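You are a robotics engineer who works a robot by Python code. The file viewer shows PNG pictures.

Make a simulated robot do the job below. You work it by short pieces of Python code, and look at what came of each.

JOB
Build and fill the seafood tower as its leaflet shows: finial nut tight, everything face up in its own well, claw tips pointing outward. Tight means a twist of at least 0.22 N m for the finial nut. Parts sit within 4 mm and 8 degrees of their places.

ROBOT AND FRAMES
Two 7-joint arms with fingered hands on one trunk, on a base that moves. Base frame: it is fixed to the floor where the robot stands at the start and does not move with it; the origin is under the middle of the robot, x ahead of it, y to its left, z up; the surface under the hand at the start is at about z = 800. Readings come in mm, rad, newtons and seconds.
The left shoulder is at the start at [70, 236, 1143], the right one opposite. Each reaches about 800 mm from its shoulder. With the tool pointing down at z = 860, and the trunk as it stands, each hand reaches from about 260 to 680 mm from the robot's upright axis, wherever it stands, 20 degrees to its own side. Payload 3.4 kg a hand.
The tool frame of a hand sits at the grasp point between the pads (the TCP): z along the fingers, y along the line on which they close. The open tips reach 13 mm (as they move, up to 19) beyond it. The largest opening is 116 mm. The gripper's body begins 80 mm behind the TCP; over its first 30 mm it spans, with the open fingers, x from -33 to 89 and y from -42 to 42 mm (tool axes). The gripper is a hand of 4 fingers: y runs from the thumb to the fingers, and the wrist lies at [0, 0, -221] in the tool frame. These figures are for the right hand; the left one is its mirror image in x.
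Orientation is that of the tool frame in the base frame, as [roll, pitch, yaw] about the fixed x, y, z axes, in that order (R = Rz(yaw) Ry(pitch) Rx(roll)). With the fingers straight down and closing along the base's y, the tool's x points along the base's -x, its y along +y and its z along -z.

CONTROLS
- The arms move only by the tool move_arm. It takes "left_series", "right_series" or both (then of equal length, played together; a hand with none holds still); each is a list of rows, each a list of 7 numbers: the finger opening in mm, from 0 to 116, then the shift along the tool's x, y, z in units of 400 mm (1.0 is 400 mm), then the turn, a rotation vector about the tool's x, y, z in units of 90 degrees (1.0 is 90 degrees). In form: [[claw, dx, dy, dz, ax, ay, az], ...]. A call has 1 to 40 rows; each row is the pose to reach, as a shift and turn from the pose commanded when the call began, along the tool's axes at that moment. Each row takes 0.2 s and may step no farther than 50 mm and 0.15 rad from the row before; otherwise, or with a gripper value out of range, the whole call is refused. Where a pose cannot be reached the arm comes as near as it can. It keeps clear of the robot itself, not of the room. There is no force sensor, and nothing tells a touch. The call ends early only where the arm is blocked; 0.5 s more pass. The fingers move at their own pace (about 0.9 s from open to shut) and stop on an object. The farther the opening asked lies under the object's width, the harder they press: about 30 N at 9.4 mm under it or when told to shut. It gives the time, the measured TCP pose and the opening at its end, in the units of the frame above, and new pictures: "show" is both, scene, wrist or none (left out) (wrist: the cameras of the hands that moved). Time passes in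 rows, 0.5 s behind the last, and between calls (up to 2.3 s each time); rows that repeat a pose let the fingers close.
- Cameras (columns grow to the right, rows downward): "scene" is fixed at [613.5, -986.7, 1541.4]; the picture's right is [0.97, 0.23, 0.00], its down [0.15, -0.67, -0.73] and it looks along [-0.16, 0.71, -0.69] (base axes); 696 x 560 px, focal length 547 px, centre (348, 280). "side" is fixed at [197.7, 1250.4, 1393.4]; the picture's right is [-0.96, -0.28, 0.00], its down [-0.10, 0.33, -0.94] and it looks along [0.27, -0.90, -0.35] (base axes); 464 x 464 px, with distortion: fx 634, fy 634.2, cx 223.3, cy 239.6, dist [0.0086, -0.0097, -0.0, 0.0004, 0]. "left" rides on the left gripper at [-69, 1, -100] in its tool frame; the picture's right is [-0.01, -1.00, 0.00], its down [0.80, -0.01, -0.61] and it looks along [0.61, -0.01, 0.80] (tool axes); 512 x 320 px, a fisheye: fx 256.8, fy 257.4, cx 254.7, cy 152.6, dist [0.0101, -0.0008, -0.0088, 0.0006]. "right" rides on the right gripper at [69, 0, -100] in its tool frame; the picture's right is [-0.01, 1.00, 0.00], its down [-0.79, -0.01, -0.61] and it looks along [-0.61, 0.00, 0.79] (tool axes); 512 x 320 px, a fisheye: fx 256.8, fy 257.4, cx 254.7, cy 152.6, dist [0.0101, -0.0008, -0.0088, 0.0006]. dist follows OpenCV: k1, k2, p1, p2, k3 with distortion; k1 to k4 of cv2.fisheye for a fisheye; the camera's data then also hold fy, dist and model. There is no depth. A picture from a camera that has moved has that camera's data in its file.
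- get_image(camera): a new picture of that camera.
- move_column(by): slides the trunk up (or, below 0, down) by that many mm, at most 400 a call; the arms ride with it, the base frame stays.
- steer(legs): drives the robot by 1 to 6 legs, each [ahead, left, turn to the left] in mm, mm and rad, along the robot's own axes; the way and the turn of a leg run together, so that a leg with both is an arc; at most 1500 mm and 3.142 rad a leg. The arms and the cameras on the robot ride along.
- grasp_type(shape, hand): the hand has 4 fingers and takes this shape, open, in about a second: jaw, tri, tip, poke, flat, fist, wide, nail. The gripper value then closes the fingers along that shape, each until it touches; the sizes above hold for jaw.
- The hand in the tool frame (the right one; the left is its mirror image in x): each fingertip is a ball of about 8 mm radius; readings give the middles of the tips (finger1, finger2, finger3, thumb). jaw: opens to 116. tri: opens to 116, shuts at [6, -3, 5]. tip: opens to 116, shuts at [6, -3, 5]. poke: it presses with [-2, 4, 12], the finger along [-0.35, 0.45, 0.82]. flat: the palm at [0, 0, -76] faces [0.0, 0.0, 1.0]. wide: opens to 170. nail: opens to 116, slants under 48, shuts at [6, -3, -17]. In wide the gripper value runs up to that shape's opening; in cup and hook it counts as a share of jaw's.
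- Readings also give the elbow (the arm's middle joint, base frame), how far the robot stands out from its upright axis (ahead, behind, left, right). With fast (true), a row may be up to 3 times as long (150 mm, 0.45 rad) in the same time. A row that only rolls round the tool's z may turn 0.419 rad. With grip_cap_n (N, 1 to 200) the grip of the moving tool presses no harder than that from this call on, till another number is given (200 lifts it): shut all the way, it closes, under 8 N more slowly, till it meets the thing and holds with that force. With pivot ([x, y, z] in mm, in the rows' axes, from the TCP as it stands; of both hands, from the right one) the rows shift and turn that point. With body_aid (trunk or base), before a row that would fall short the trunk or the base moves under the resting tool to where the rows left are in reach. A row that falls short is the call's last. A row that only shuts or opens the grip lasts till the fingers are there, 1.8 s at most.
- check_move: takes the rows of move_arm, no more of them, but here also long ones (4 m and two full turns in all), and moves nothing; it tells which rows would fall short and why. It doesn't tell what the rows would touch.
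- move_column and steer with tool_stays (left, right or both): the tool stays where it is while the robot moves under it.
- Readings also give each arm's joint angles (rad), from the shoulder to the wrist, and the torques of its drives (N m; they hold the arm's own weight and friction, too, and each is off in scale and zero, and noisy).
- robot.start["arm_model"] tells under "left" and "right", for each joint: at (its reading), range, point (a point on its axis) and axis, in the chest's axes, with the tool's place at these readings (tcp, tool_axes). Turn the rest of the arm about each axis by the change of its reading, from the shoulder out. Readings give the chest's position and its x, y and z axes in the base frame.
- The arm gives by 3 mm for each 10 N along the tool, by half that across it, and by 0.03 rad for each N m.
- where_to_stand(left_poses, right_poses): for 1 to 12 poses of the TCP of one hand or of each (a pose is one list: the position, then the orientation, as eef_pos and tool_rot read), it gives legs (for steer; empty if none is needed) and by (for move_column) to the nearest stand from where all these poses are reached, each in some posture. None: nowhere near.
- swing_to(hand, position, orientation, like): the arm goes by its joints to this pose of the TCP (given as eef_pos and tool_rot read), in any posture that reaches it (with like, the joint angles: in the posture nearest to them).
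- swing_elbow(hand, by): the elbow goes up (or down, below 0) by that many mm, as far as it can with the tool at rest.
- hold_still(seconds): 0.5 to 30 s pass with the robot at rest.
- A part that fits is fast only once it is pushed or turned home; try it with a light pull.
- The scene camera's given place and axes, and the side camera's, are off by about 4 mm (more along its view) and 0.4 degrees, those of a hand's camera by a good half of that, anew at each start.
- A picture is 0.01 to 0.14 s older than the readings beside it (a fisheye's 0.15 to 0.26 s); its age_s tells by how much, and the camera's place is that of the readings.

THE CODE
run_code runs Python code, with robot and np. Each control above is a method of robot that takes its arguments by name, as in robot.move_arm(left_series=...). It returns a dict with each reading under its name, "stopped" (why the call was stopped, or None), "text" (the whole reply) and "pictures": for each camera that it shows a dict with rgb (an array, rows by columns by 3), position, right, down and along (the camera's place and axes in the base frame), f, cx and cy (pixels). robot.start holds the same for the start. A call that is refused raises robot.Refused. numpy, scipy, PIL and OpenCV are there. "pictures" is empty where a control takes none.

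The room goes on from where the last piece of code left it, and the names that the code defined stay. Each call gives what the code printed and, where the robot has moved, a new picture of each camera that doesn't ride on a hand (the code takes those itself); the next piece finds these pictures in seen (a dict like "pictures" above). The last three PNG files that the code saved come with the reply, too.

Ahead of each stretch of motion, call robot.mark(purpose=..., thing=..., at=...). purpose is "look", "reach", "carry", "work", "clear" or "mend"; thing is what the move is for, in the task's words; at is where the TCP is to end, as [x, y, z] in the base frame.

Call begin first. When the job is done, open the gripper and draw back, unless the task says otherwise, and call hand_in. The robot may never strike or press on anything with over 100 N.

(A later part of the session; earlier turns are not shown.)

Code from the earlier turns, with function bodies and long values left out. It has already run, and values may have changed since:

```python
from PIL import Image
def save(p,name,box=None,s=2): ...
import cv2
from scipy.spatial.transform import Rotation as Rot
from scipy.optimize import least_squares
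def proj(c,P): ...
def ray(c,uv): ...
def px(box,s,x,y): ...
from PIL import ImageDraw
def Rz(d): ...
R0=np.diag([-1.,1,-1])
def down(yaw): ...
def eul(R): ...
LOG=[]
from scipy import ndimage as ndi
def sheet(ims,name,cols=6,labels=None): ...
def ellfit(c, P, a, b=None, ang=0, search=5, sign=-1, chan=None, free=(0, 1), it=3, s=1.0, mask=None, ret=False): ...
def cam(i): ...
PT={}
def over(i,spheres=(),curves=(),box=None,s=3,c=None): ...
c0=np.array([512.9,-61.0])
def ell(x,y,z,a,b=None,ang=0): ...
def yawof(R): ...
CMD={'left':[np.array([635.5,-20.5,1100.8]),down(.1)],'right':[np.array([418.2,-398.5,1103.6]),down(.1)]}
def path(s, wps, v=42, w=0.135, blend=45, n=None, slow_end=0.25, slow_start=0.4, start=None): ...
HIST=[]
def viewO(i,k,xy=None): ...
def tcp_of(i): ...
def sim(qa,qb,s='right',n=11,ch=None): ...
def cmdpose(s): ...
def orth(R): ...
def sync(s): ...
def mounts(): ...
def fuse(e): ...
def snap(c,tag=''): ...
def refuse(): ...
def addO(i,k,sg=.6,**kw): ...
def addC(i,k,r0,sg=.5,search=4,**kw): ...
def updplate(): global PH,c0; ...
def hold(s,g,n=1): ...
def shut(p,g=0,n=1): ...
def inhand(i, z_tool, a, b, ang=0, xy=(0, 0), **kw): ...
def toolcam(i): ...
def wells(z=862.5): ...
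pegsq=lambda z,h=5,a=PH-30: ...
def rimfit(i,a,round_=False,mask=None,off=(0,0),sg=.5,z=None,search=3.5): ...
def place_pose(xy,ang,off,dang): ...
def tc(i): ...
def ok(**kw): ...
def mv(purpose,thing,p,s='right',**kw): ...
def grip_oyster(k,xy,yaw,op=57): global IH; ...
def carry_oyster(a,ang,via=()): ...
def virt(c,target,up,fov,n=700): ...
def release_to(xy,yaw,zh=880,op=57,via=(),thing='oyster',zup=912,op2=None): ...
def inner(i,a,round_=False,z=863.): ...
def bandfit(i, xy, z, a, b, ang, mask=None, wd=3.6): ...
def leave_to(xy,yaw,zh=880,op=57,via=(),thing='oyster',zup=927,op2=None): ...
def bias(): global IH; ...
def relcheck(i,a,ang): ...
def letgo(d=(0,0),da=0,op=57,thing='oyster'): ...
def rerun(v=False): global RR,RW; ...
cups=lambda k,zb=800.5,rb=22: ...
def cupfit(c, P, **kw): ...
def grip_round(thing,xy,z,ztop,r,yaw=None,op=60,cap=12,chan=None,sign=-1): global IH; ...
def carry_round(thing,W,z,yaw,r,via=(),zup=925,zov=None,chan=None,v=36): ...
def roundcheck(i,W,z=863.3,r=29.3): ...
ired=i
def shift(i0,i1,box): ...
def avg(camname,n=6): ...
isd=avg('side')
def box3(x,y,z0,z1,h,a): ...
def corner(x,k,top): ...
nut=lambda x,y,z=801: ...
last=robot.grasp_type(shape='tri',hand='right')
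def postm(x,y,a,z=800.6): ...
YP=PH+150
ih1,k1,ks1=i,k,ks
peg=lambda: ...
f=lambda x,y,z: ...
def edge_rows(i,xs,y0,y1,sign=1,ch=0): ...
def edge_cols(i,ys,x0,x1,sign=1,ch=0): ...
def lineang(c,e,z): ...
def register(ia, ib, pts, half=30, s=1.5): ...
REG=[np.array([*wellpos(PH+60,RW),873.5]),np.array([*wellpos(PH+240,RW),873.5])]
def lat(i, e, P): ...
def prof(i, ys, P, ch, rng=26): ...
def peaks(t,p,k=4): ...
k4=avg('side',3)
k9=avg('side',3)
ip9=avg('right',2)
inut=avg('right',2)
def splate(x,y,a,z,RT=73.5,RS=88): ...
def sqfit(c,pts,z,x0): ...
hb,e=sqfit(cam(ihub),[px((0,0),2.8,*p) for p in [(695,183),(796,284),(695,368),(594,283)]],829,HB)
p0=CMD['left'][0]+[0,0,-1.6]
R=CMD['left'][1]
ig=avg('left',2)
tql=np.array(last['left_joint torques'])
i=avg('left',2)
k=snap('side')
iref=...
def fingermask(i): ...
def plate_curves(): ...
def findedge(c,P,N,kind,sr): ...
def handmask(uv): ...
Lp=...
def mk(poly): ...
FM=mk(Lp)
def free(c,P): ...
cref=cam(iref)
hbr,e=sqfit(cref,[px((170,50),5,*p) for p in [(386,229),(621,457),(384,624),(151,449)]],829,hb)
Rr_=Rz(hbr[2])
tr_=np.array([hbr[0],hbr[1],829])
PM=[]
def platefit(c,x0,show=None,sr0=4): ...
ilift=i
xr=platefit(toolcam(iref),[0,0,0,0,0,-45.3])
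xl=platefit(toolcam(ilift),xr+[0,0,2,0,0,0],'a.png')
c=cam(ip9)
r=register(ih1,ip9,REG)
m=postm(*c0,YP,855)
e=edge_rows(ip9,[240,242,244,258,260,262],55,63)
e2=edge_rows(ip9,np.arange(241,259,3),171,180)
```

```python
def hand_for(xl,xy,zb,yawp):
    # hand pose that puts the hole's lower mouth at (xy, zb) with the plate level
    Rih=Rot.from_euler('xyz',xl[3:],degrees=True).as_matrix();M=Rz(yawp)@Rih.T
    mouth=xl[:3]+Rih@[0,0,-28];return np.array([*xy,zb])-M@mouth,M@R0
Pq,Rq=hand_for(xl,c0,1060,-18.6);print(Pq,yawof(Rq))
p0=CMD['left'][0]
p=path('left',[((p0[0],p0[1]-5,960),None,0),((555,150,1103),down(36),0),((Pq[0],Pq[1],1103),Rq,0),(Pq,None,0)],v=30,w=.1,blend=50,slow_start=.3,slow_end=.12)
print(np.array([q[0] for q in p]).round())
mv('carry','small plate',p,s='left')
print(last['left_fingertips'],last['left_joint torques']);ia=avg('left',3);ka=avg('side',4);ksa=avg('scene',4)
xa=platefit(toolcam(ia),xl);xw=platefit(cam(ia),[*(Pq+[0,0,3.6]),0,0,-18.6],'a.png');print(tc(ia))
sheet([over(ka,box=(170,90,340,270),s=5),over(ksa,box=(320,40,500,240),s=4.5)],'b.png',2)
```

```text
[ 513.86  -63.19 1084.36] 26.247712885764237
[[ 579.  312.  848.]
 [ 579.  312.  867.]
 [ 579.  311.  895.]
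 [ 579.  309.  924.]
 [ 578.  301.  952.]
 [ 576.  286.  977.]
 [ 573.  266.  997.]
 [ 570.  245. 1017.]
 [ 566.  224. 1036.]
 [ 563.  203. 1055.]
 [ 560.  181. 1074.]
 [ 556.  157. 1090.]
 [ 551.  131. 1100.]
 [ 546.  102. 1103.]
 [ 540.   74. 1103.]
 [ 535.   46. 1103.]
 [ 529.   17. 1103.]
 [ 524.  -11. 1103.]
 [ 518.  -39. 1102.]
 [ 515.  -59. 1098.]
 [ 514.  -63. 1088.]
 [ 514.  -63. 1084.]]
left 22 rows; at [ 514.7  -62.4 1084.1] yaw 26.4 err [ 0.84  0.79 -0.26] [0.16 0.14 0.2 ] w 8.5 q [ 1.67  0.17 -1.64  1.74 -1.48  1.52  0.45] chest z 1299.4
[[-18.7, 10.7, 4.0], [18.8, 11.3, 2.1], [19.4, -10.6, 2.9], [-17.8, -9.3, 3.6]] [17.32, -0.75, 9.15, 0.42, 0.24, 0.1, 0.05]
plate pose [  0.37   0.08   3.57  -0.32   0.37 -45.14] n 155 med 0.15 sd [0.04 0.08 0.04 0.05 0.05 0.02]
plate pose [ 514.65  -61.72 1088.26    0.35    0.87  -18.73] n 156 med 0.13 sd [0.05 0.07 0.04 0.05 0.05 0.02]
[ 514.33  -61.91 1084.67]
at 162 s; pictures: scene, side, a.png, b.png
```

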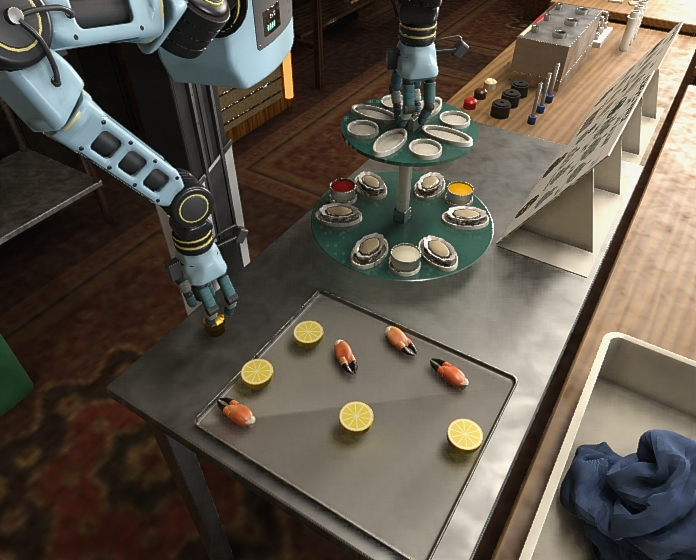

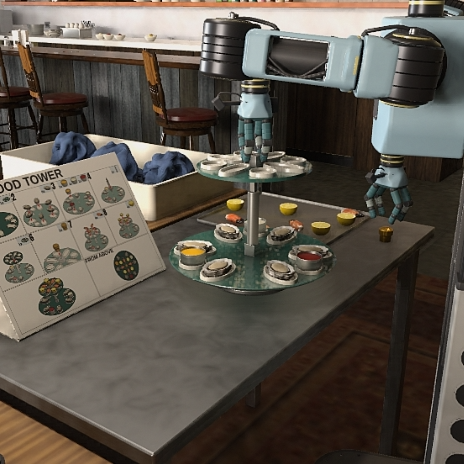

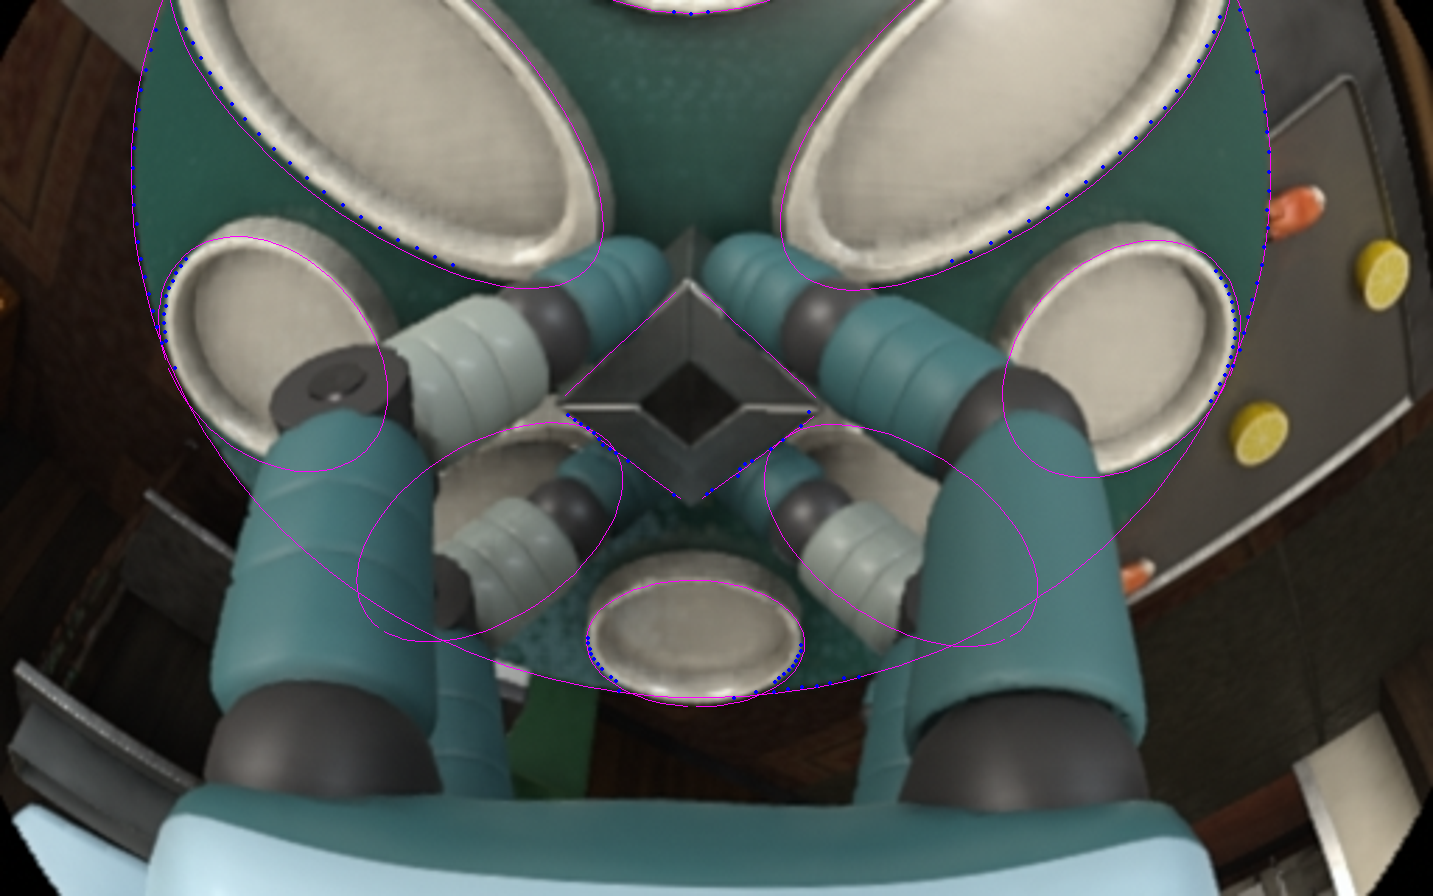

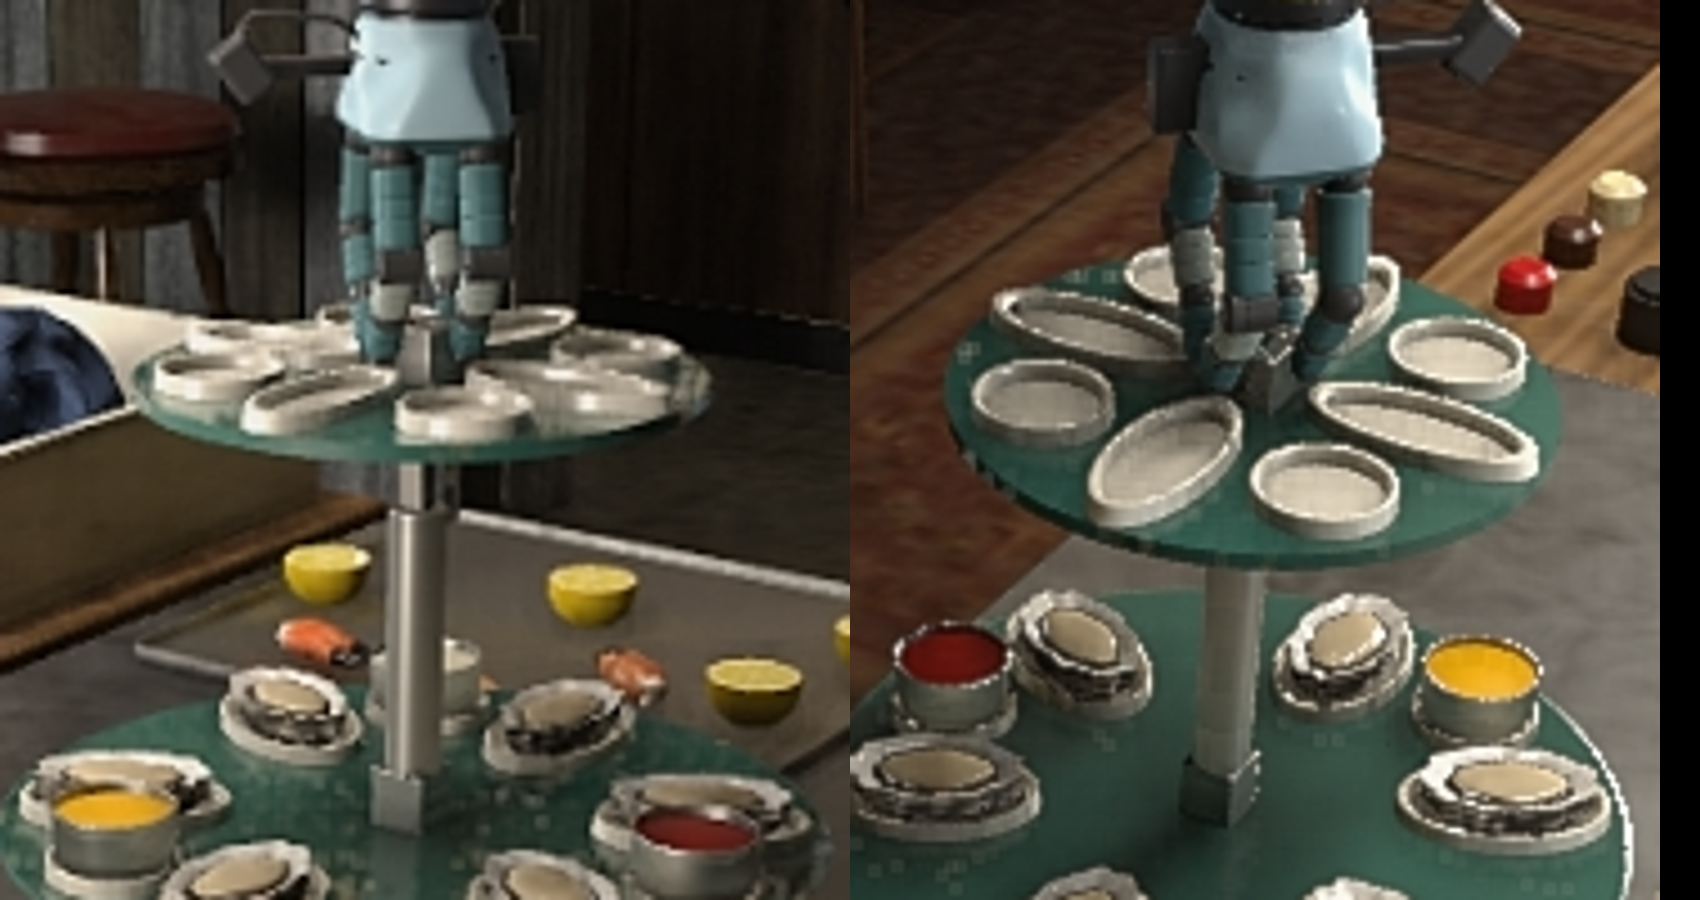

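```python
zt_=xw[2]-22.3
print('scene top face',ellfit(cam(ksa),(*c0,zt_),123.3,search=4,free=(0,1,2),chan=(-1,1,0),s=2,mask=lambda t:(t<75)|((t>125)&(t<190))|(t>350)))
print('scene under edge',ellfit(cam(ksa),(*c0,zt_-5.5),123.3,search=4,free=(0,1,2),chan=(-1,1,0),s=2,mask=lambda t:(t>185)&(t<355)))
for nm,i_ in (('side',ka),('scene',ksa)):
    t,p,n=prof(i_,np.arange(zt_-4,zt_-1,.5),c0,(-1,1,0),135)
    print(nm,n,'plate',[(float(a),float(b)) for a,b in peaks(t[:250],p[:250],2)],[(float(a),float(b)) for a,b in peaks(t[-250:],p[-250:],2)])
    t,p,n=prof(i_,np.arange(zt_-4,zt_-1,.5),c0,(1,1,1),135)
    print(nm,'plate lum',[(float(a),float(b)) for a,b in peaks(t[:250],p[:250],2)],[(float(a),float(b)) for a,b in peaks(t[-250:],p[-250:],2)])
    t,p,n=prof(i_,np.arange(900,925,.5),c0,(-1,1,0),18);print(nm,'post',[(float(a),float(b)) for a,b in peaks(t,p,3)])
for k_,m_ in (('lem3',0),('lem4',0)):
    print(k_,PT[k_],ellfit(cam(ia),PT[k_],26,search=5,free=(0,1,2),chan=(.5,.5,0),mask=lambda t:(t>170)|(t<10)))
m=splate(xw[0],xw[1],xw[5],xw[2])+postm(*c0,YP,855)
sheet([over(ka,curves=m,box=(190,140,320,205),s=11),over(ksa,curves=m,box=(335,90,490,175),s=9.3)],'b.png',1)
```

```text
scene top face (array([512.84, -66.38, 124.69, 124.69,   0.  ]), np.float64(0.5779349139189784))
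scene under edge (array([516.1 , -68.83, 123.79, 123.79,   0.  ]), np.float64(0.27274279697425086))
side [-0.97 -0.24] plate [(-122.8, 4.8), (-115.2, -4.5)] [(114.3, -1.2), (125.6, 0.9)]
side plate lum [(-133.6, 117.8), (-115.4, 172.8)] [(112.2, 50.3), (125.2, -74.8)]
side post [(-17.3, -1.4), (-7.5, -0.8), (1.2, 0.4)]
scene [0.99 0.11] plate [(-125.6, 10.9), (-112.1, -4.8)] [(124.1, -9.2), (129.4, 0.7)]
scene plate lum [(-126.0, 19.5), (-111.0, 120.9)] [(122.4, 6.1), (134.1, 5.0)]
scene post [(-13.7, -3.8), (4.7, 0.3), (13.2, 2.6)]
lem3 [ 520.03 -533.8   830.2 ] (array([ 520.47, -533.2 ,   25.69,   25.69,    0.  ]), np.float64(0.11736369726365553))
lem4 [ 682.36 -527.86  830.27] (array([ 683.21, -528.01,   25.89,   25.89,    0.  ]), np.float64(0.2936707343000246))
at 162 s; pictures: b.png
```

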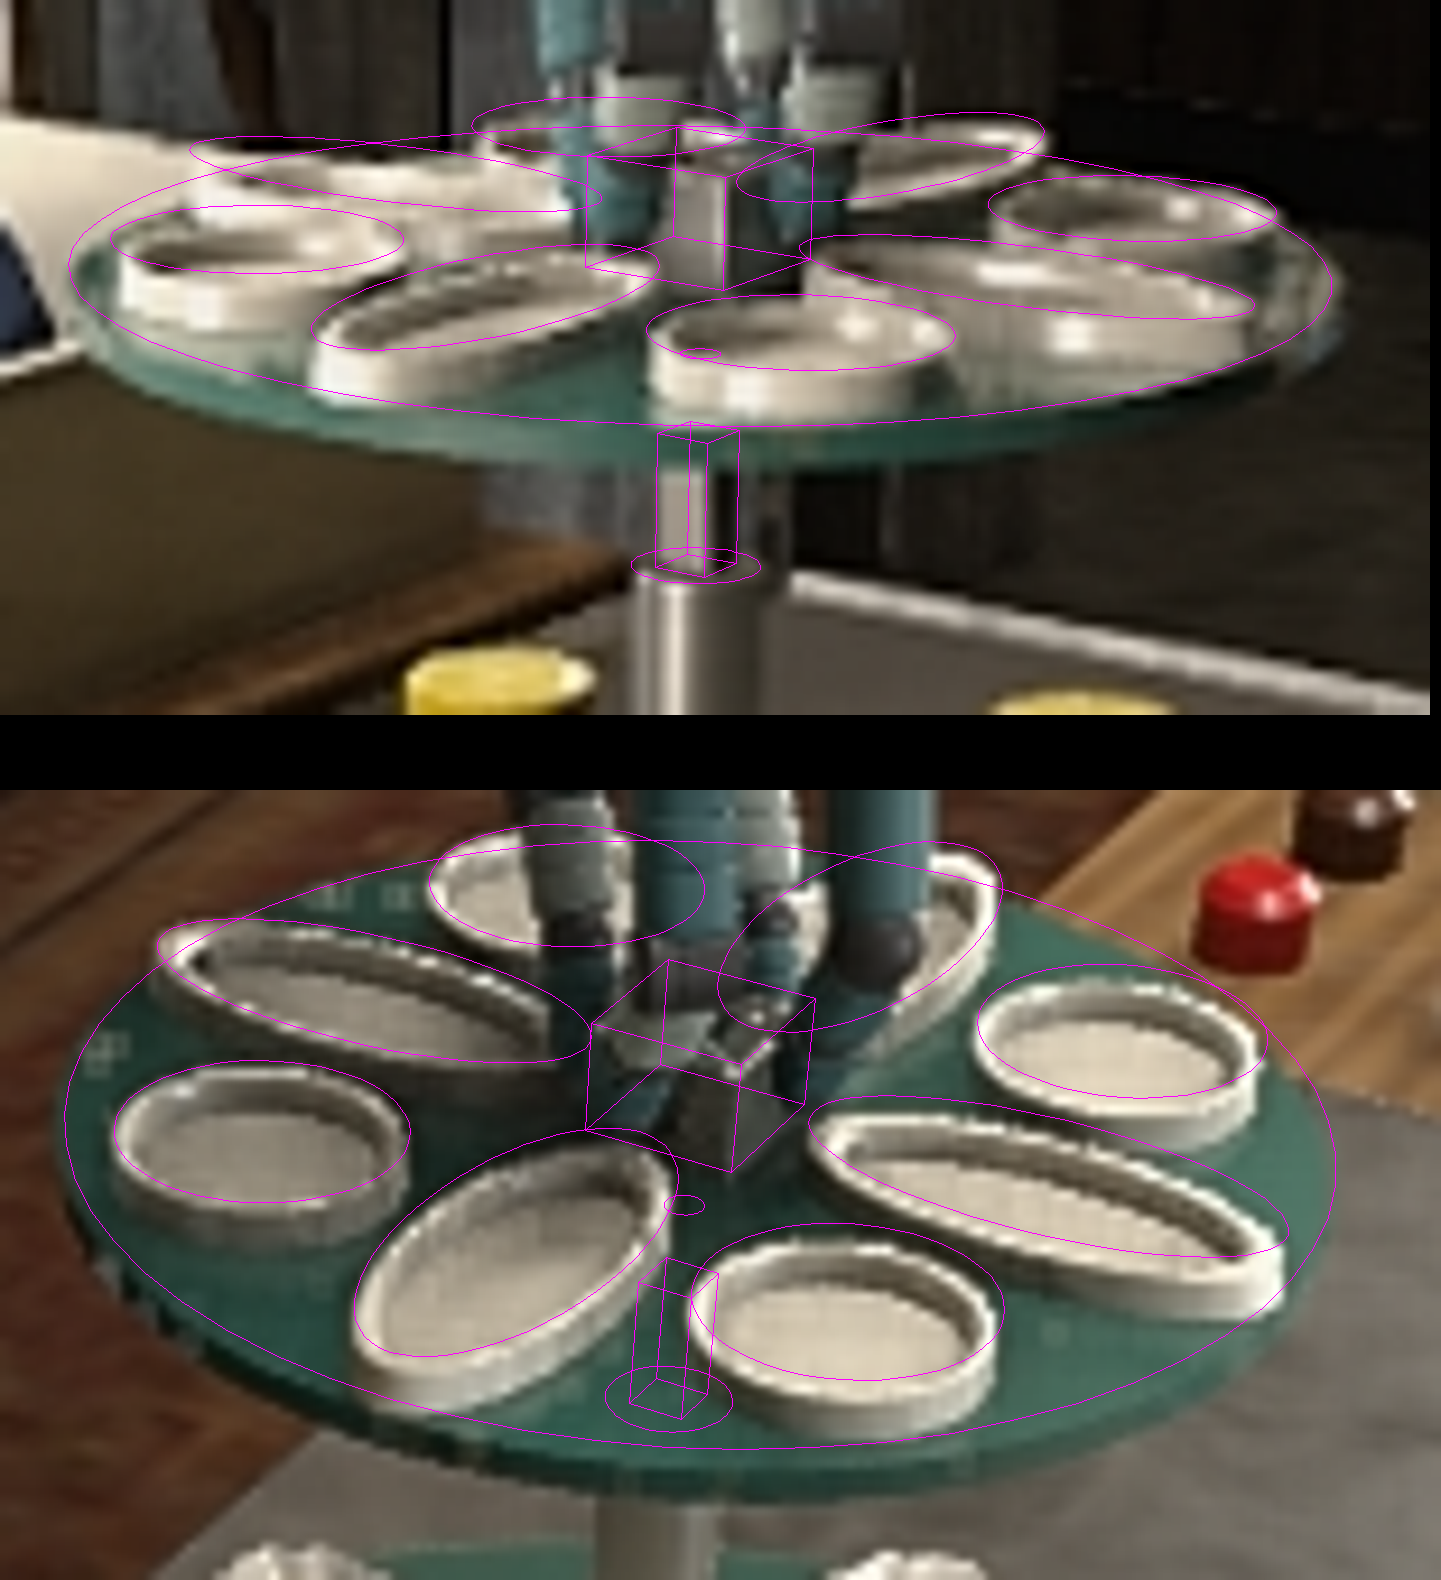

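```python
Pq,Rq=hand_for(xa,c0+[-.2,-.6],1044,-18.7);Rq=Rot.from_rotvec(np.radians([-.1,-.1,0])).as_matrix()@Rq
tql=np.array(last['left_joint torques'])
mv('work','small plate',path('left',[(Pq+[0,0,9],Rq,0),(Pq,None,0)],v=5,blend=3),s='left')
print(np.array(last['left_joint torques'])-tql)
ib=avg('left',2);xb=platefit(toolcam(ib),xa);print(tc(ib))
good=(last['left_joint torques'][0]-tql[0]>-2.2) and tc(ib)[2]-Pq[2]<1.6 and abs(xb[2]-xa[2])<.7
print(good)
if good:
    mv('work','small plate',path('left',[(Pq+[0,0,-10],None,0)],v=4),s='left');print(np.array(last['left_joint torques'])-tql)
    ib=avg('left',4);xb=platefit(toolcam(ib),xa);print(tc(ib))
im=over(ib,box=(215,115,280,175),s=14);Image.fromarray(np.clip((im/255.)**.6*330,0,255).astype(np.uint8)).save('a.png')
```

```text
left 6 rows; at [ 513.3  -63.5 1068.8] yaw 26.3 err [-0.18  0.    0.38] [ 0.14 -0.1  -0.16] w 8.4 q [ 1.65  0.17 -1.67  1.76 -1.52  1.48  0.47] chest z 1299.4
[-1.1  -0.07 -0.23 -0.4  -0.15 -0.07 -0.04]
plate pose [  0.32   0.06   3.53  -0.24   0.41 -45.32] n 156 med 0.17 sd [0.04 0.07 0.04 0.05 0.05 0.02]
[ 513.32  -63.47 1068.76]
True
left 5 rows; at [ 513.3  -63.8 1060.4] yaw 26.3 err [-0.18 -0.3   1.98] [ 0.14 -0.1  -0.16] w 8.1 q [ 1.64  0.17 -1.68  1.75 -1.54  1.46  0.47] chest z 1299.4
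[-0.42  0.29 -0.34 -0.2  -0.15 -0.05 -0.04]
plate pose [  0.36  -0.     3.47  -0.21   0.68 -45.41] n 157 med 0.15 sd [0.04 0.08 0.04 0.05 0.05 0.02]
[ 513.47  -63.62 1059.8 ]
at 165 s; pictures: scene, side, a.png
```

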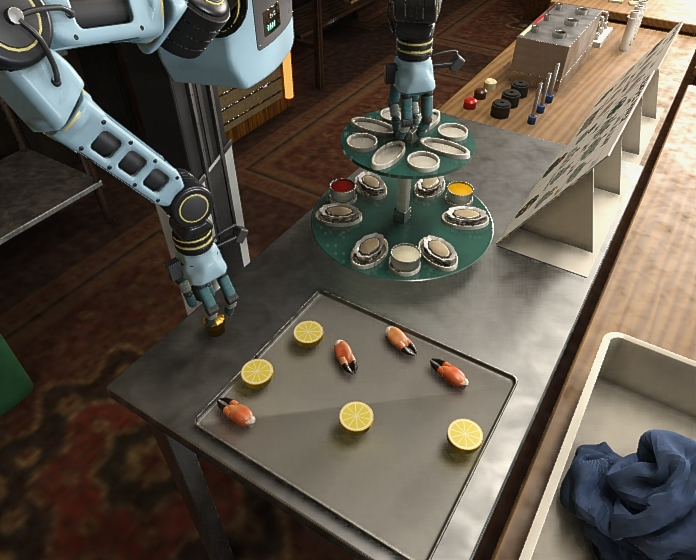

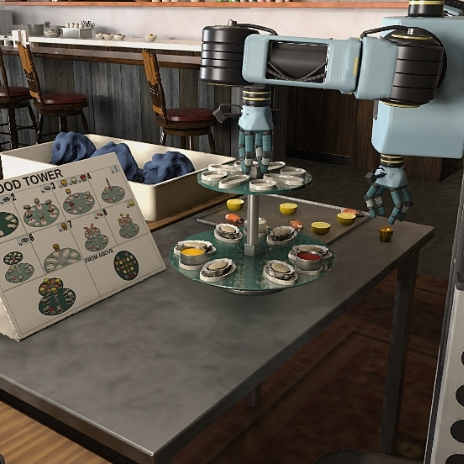

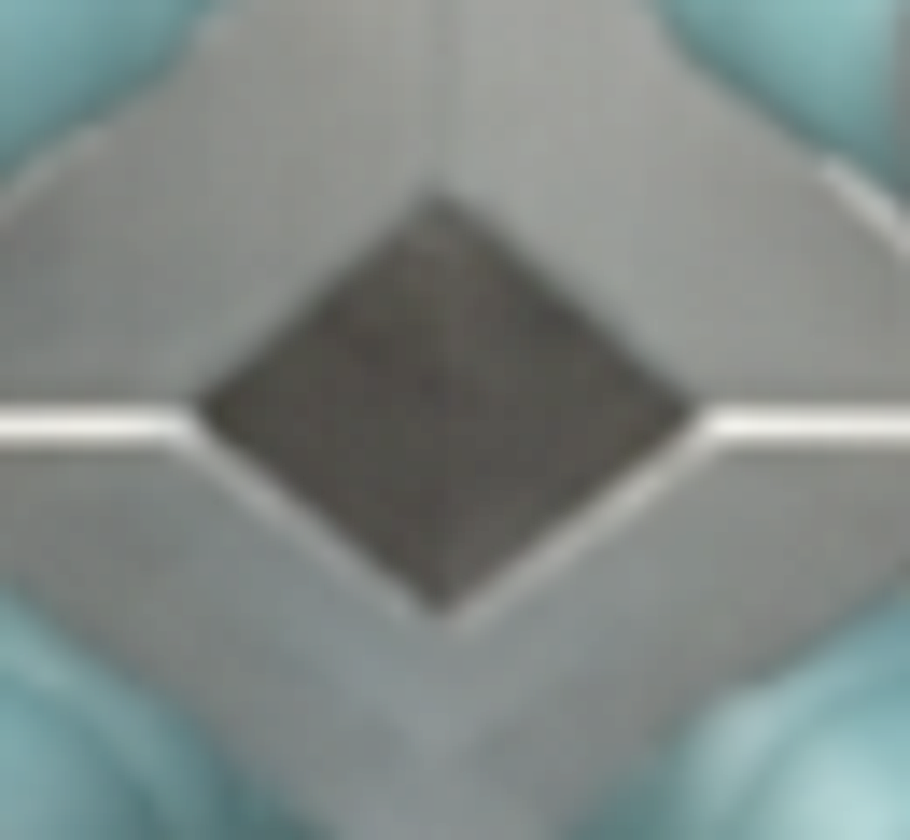

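```python
tql=np.array(last['left_joint torques']);p0=CMD['left'][0].copy();kb=avg('side',2)
mv('work','small plate',path('left',[(p0+[0,0,-8],None,0)],v=3),s='left');print(np.array(last['left_joint torques'])-tql)
ic=avg('left',4);xc=platefit(toolcam(ic),xb);print(tc(ic));kc=avg('side',2);print(shift(kb,kc,(205,172,305,196)),shift(kb,kc,(238,110,272,140)))
im=over(ic,box=(215,115,280,175),s=14);Image.fromarray(np.clip((im/255.)**.6*330,0,255).astype(np.uint8)).save('a.png')
```

```text
left 5 rows; at [ 514.3  -63.8 1052.7] yaw 26.3 err [ 0.82 -0.3   2.28] [ 0.14 -0.1  -0.16] w 8.1 q [ 1.62  0.16 -1.7   1.75 -1.55  1.45  0.47] chest z 1299.4
[-0.1  -0.13  0.16  0.12  0.02 -0.03  0.01]
plate pose [  0.37  -0.     3.49  -0.24   0.76 -45.43] n 157 med 0.14 sd [0.04 0.07 0.04 0.04 0.04 0.02]
[ 513.95  -63.66 1051.72]
(array([-0.42,  3.89], dtype=float32), 0.978) (array([-0.21,  4.11], dtype=float32), 0.995)
at 167 s; pictures: scene, side, a.png
```

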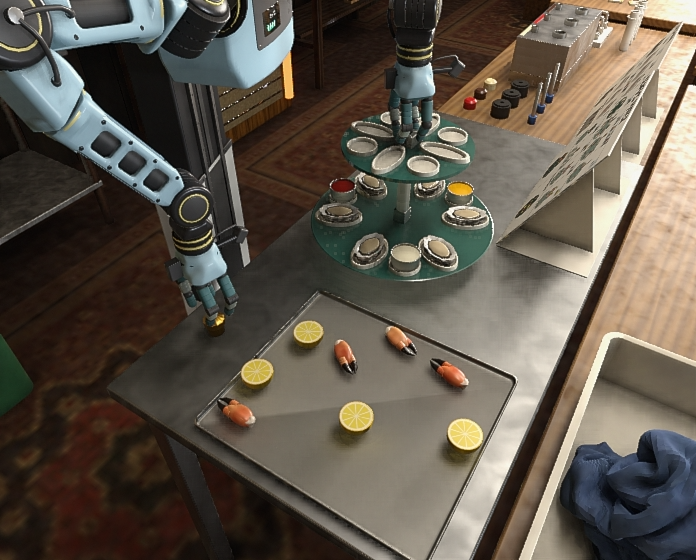

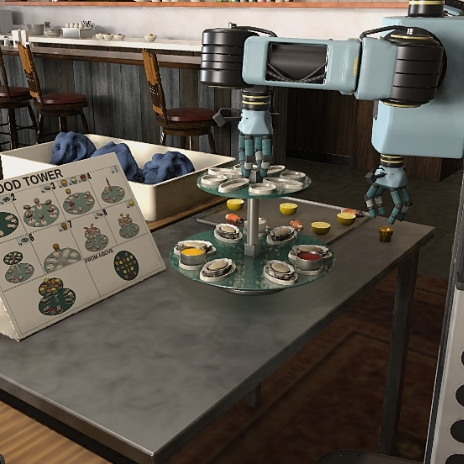

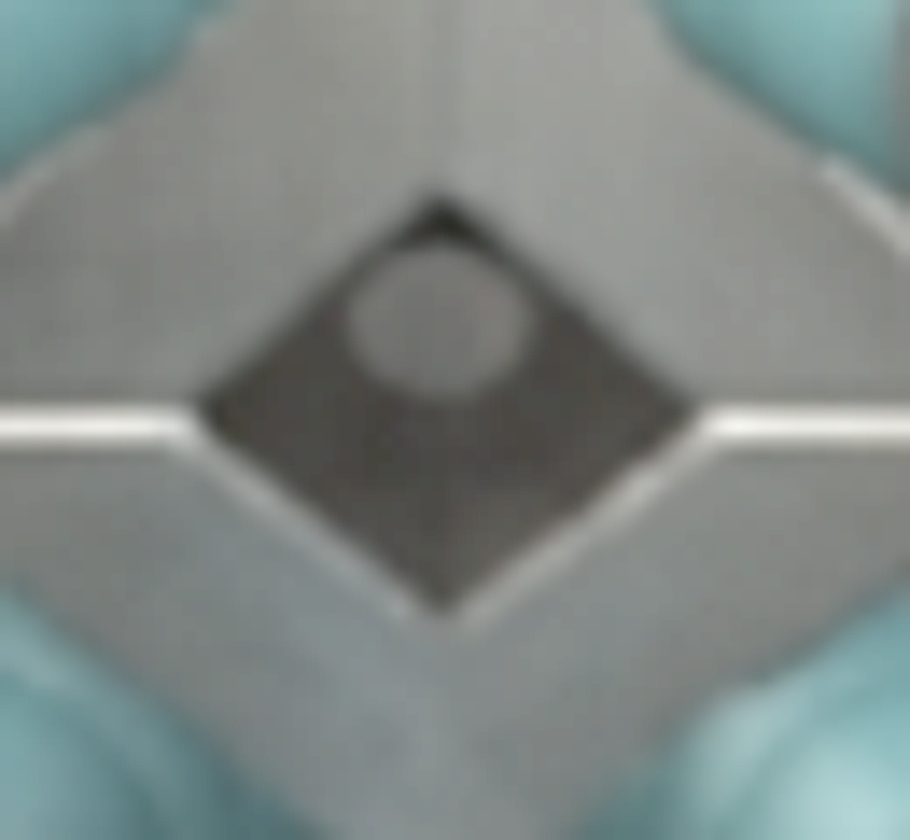

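```python
p0=CMD['left'][0].copy()
mv('work','small plate',path('left',[((p0[0],p0[1],1024),None,0)],v=5,slow_end=.3),s='left');print(np.array(last['left_joint torques'])-tql,last['left_fingertips'])
id_=avg('left',3);xd=platefit(toolcam(id_),xc);xw=platefit(cam(id_),[*c0,tc(id_)[2]+3.6,0,0,-18.7]);print(tc(id_));kd=avg('side',3);ksd=avg('scene',3)
im=over(id_,box=(205,95,295,205),s=8);Image.fromarray(np.clip((im/255.)**.7*300,0,255).astype(np.uint8)).save('a.png')
m=splate(xw[0],xw[1],xw[5],xw[2])
sheet([over(kd,curves=m,box=(190,160,320,225),s=11),over(ksd,curves=m,box=(335,112,490,197),s=9.3)],'b.png',1)
```

```text
left 8 rows; at [ 513.9  -62.7 1031.5] yaw 26.3 err [0.42 0.8  7.5 ] [ 0.09 -0.25 -0.1 ] w 8.5 q [ 1.59  0.16 -1.73  1.74 -1.59  1.42  0.47] chest z 1298.6
[-6.43 -0.25 -5.24  0.83  0.14 -0.11  0.04] [[-18.9, 9.7, 3.7], [19.2, 10.2, 3.7], [19.4, -10.6, 2.9], [-18.0, -9.7, 4.0]]
plate pose [  0.39  -0.03   4.    -0.24   0.66 -45.54] n 155 med 0.15 sd [0.04 0.08 0.04 0.05 0.05 0.02]
plate pose [ 514.27  -62.64 1035.85    0.14    0.01  -19.12] n 155 med 0.16 sd [0.05 0.08 0.04 0.05 0.05 0.02]
[ 513.96  -62.79 1031.84]
at 169 s; pictures: scene, side, a.png, b.png
```

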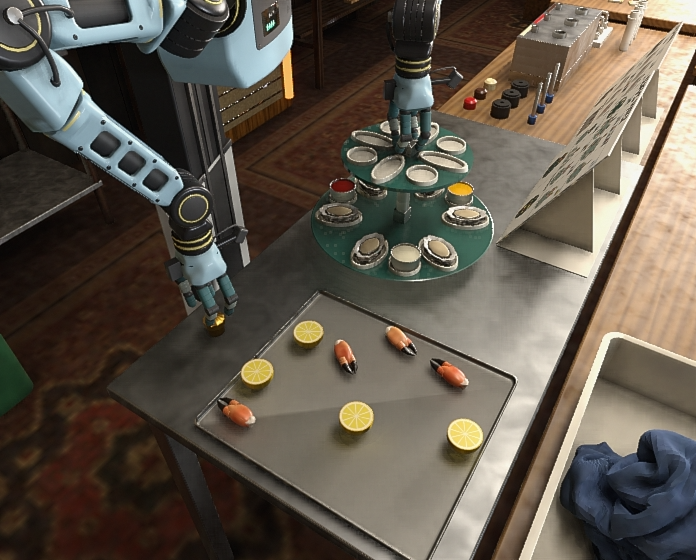

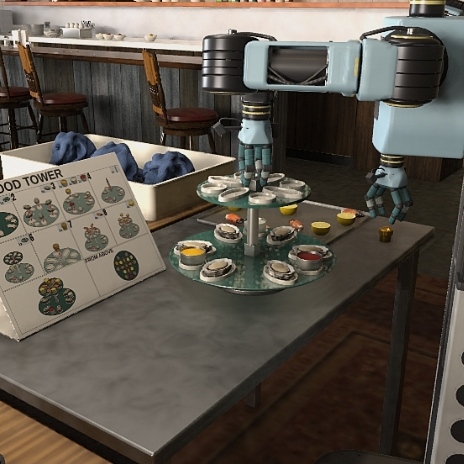

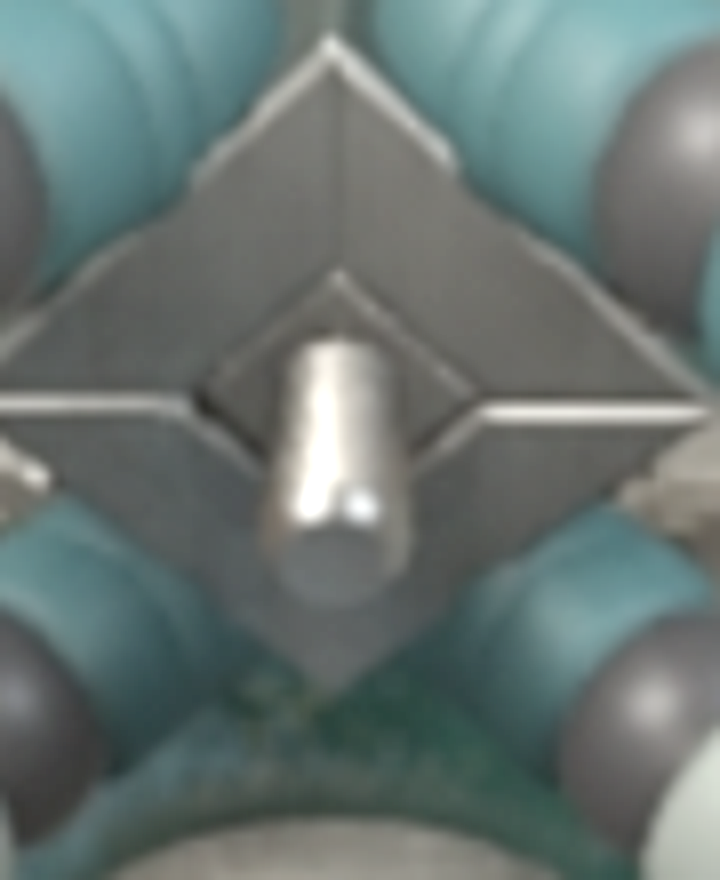

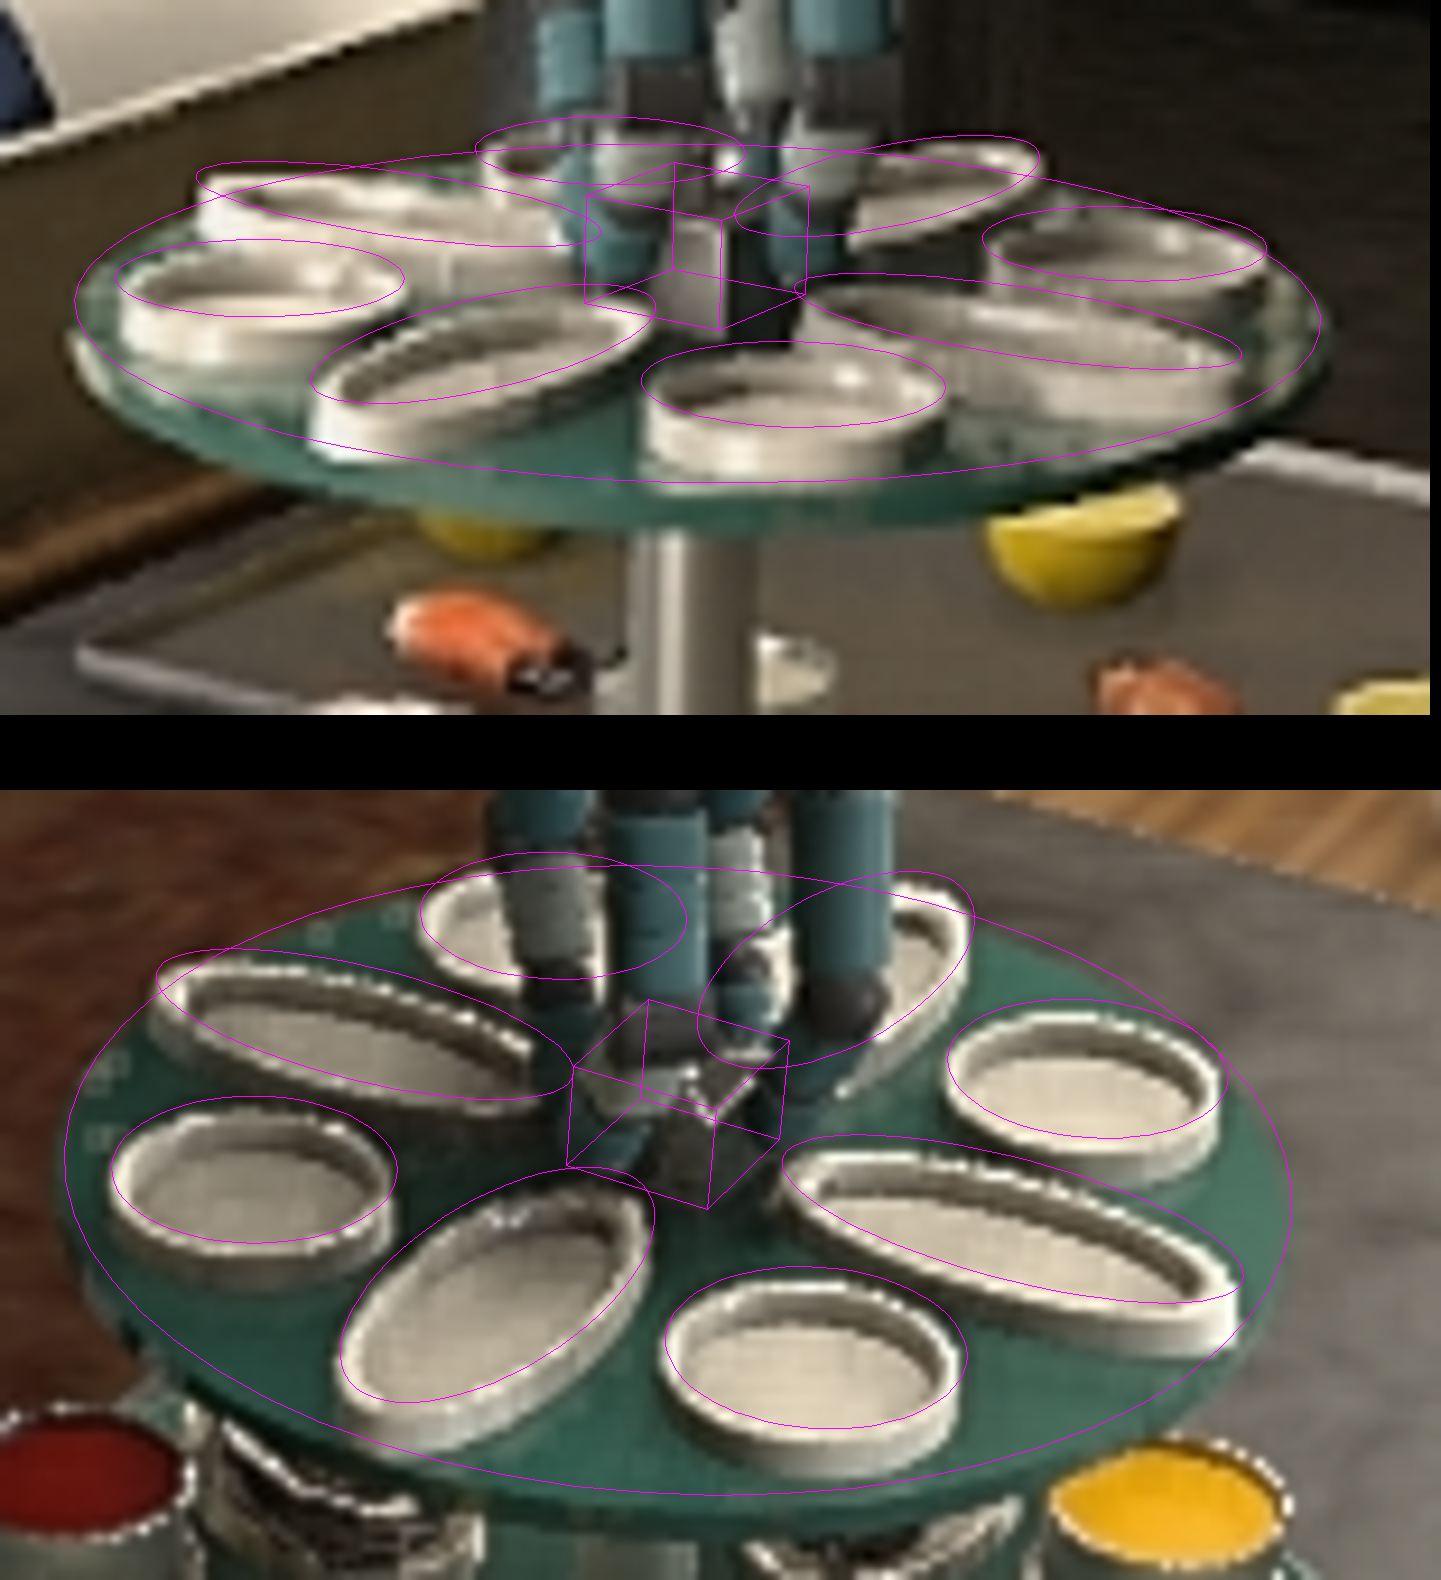

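```python
TP=xw.copy()
cT=toolcam(id_);th=lambda x,y:px((205,95),8,x,y)
d=ray(cT,th(337,565));t=(xd[0]-cT['position'][0])/d[0];print('thread top in tool frame',cT['position']+t*d,'hub top',xd[2])
def nutm(x,y,z=801):return [ell(x,y,z,15),ell(x,y,z+20,15),ell(x,y,z+20,18.3),ell(x,y,z+33,18.3),ell(x,y,z+41,1)]
for zz in (832,835):
  for k in (ired,ired+1,inut):
    c=cam(k);az=np.degrees(np.arctan2(*(np.array([235,-398])-c['position'][:2])[::-1]))
    print(zz,k,ellfit(c,(234.5,-397.5,zz),18.3,search=3,free=(0,1,2),chan=(1,0,-1),mask=lambda t:abs((t-az+180)%360-180)<110))
m=nutm(234.5,-397.5)
sheet([over(inut,box=(205,45,290,130),s=7),over(inut,curves=m,box=(205,45,290,130),s=7),over(ired+1,box=(370,0,480,100),s=5.4),over(ired+1,curves=m,box=(370,0,480,100),s=5.4)],'a.png',2)
sheet([over(isd,box=(370,215,402,250),s=16),over(isd,curves=m,box=(370,215,402,250),s=16),over(21,box=(295,228,345,278),s=11),over(21,curves=m,box=(295,228,345,278),s=11)],'b.png',2);print(LOG[21]['tag'],[n for n,e in enumerate(LOG) if e['tag']=='hoverO1'])
```

```text
thread top in tool frame [ 0.39 -0.48 17.97] hub top 3.99509515644911
832 37 (array([ 231.03, -396.98,   18.29,   18.29,    0.  ]), np.float64(0.2916746737256742))
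832 38 (array([ 231.61, -396.69,   18.32,   18.32,    0.  ]), np.float64(0.2725929718620381))
832 79 (array([ 232.43, -396.61,   18.01,   18.01,    0.  ]), np.float64(0.295695525498354))
835 37 (array([ 232.81, -397.11,   17.9 ,   17.9 ,    0.  ]), np.float64(0.286312970171684))
835 38 (array([ 234.12, -396.86,   17.72,   17.72,    0.  ]), np.float64(0.26405416204579585))
835 79 (array([ 233.35, -395.58,   17.62,   17.62,    0.  ]), np.float64(0.28810558276720455))
in131 [26]
at 169 s; pictures: a.png, b.png
```

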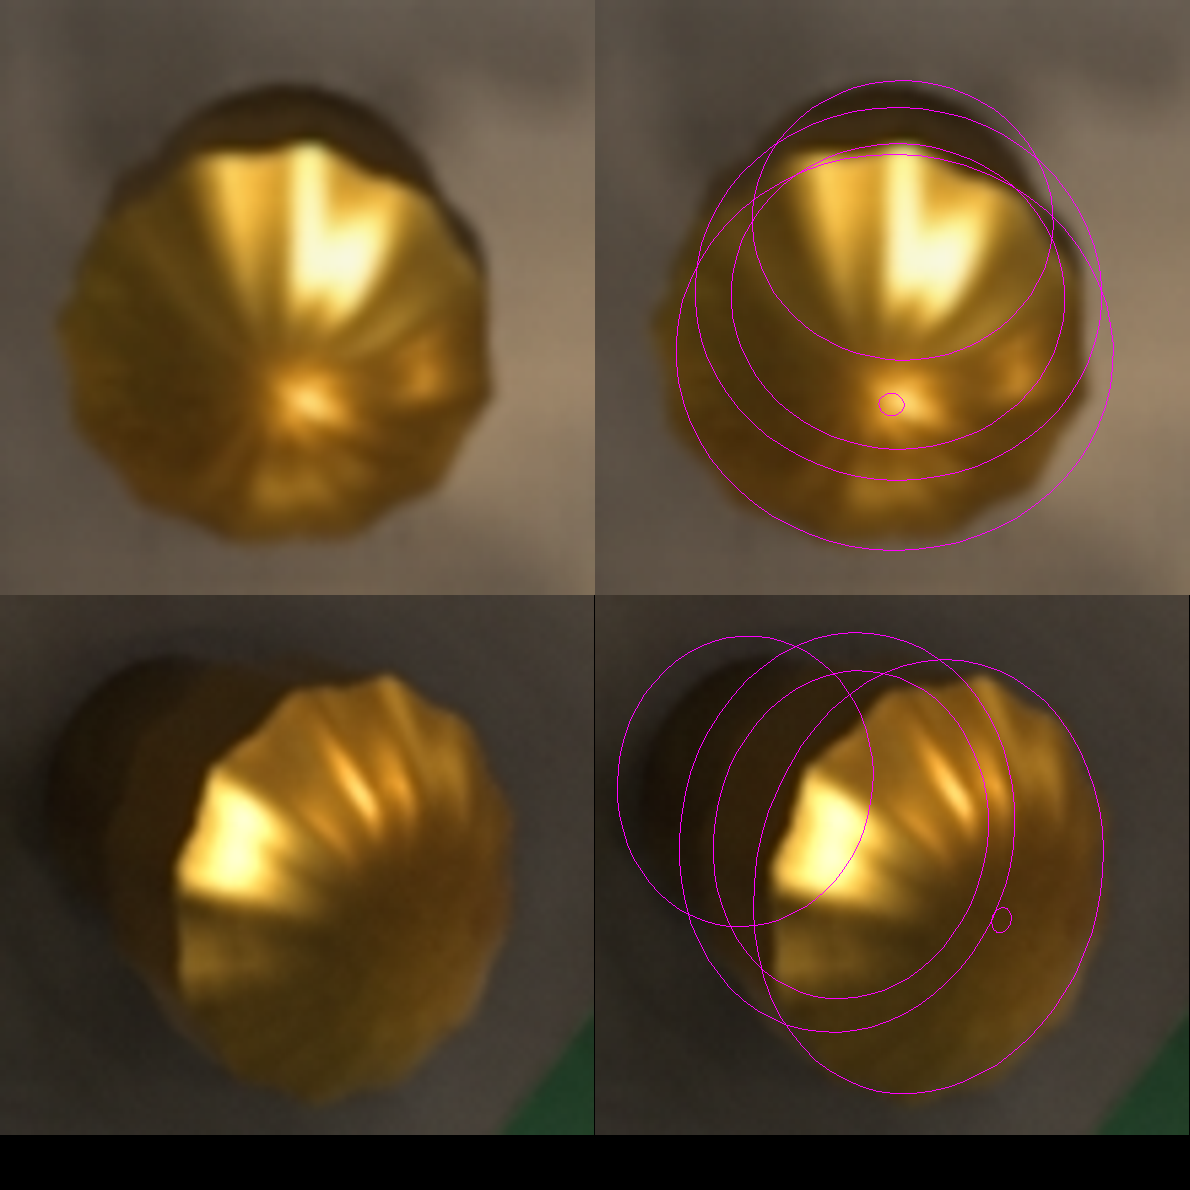

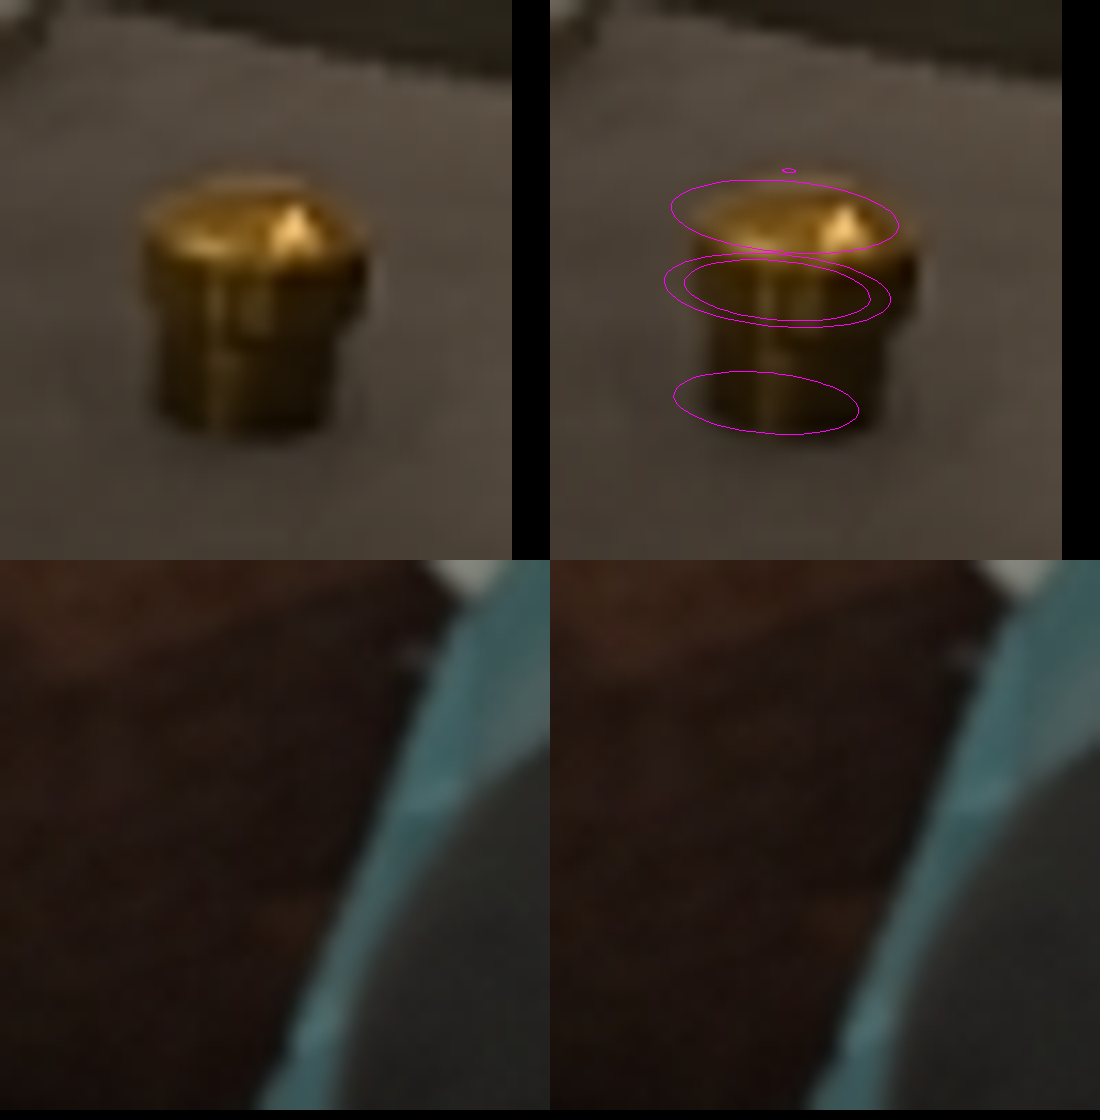

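```python
import inspect
i=avg('right',4); j=snap('scene'); k=snap('side')
save(over(i,curves=nutm(232.5,-396.6),s=2.2),'a.png') if False else None
print(last['text'])
```

```text
t: 169.1
left_eef_pos: [513.9, -62.7, 1031.5]
left_tool_rot: [-3.138, 0.014, -2.682]
left_grip_width: 8.5
left_shape: jaw
left_fingertips: [[-18.9, 9.7, 3.7], [19.2, 10.2, 3.7], [19.4, -10.6, 2.9], [-18.0, -9.7, 4.0]]
left_joint angles: [1.592, 0.159, -1.728, 1.738, -1.59, 1.415, 0.468]
left_joint torques: [10.47, -0.71, 3.57, 1.05, 0.23, -0.06, 0.05]
left_elbow: [482.9, 237.1, 1303.2]
right_eef_pos: [233.5, -401.0, 870.8]
right_tool_rot: [-3.138, 0.001, 0.963]
right_grip_width: 42.0
right_shape: tri
right_fingertips: [[19.2, 28.8, 4.7], [-19.0, 28.8, 2.8], [-18.3, -29.7, 5.4], [19.5, -28.7, 4.6]]
right_joint angles: [0.794, 2.035, -2.131, 2.433, -2.634, 0.592, -1.642]
right_joint torques: [-1.53, 6.26, 1.2, 2.1, 0.03, -0.01, 0.0]
right_elbow: [130.7, -505.8, 1360.1]
left joints allow a turn about the tool's z of: [3.316, -2.443]
trunk travel left (down, up): [-807.0, 133.0]
robot x, y, heading: [139.5, -16.0, 0.003]
stands out: [463.0, 263.0, 304.0, 563.0]
chest position: [138.9, -16.0, 1298.6]
chest axes: [[1.0, 0.0026, -0.0007], [-0.0026, 1.0, 0.0013], [0.0007, -0.0013, 1.0]]
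at 169 s; pictures: none, as the robot has not moved
```

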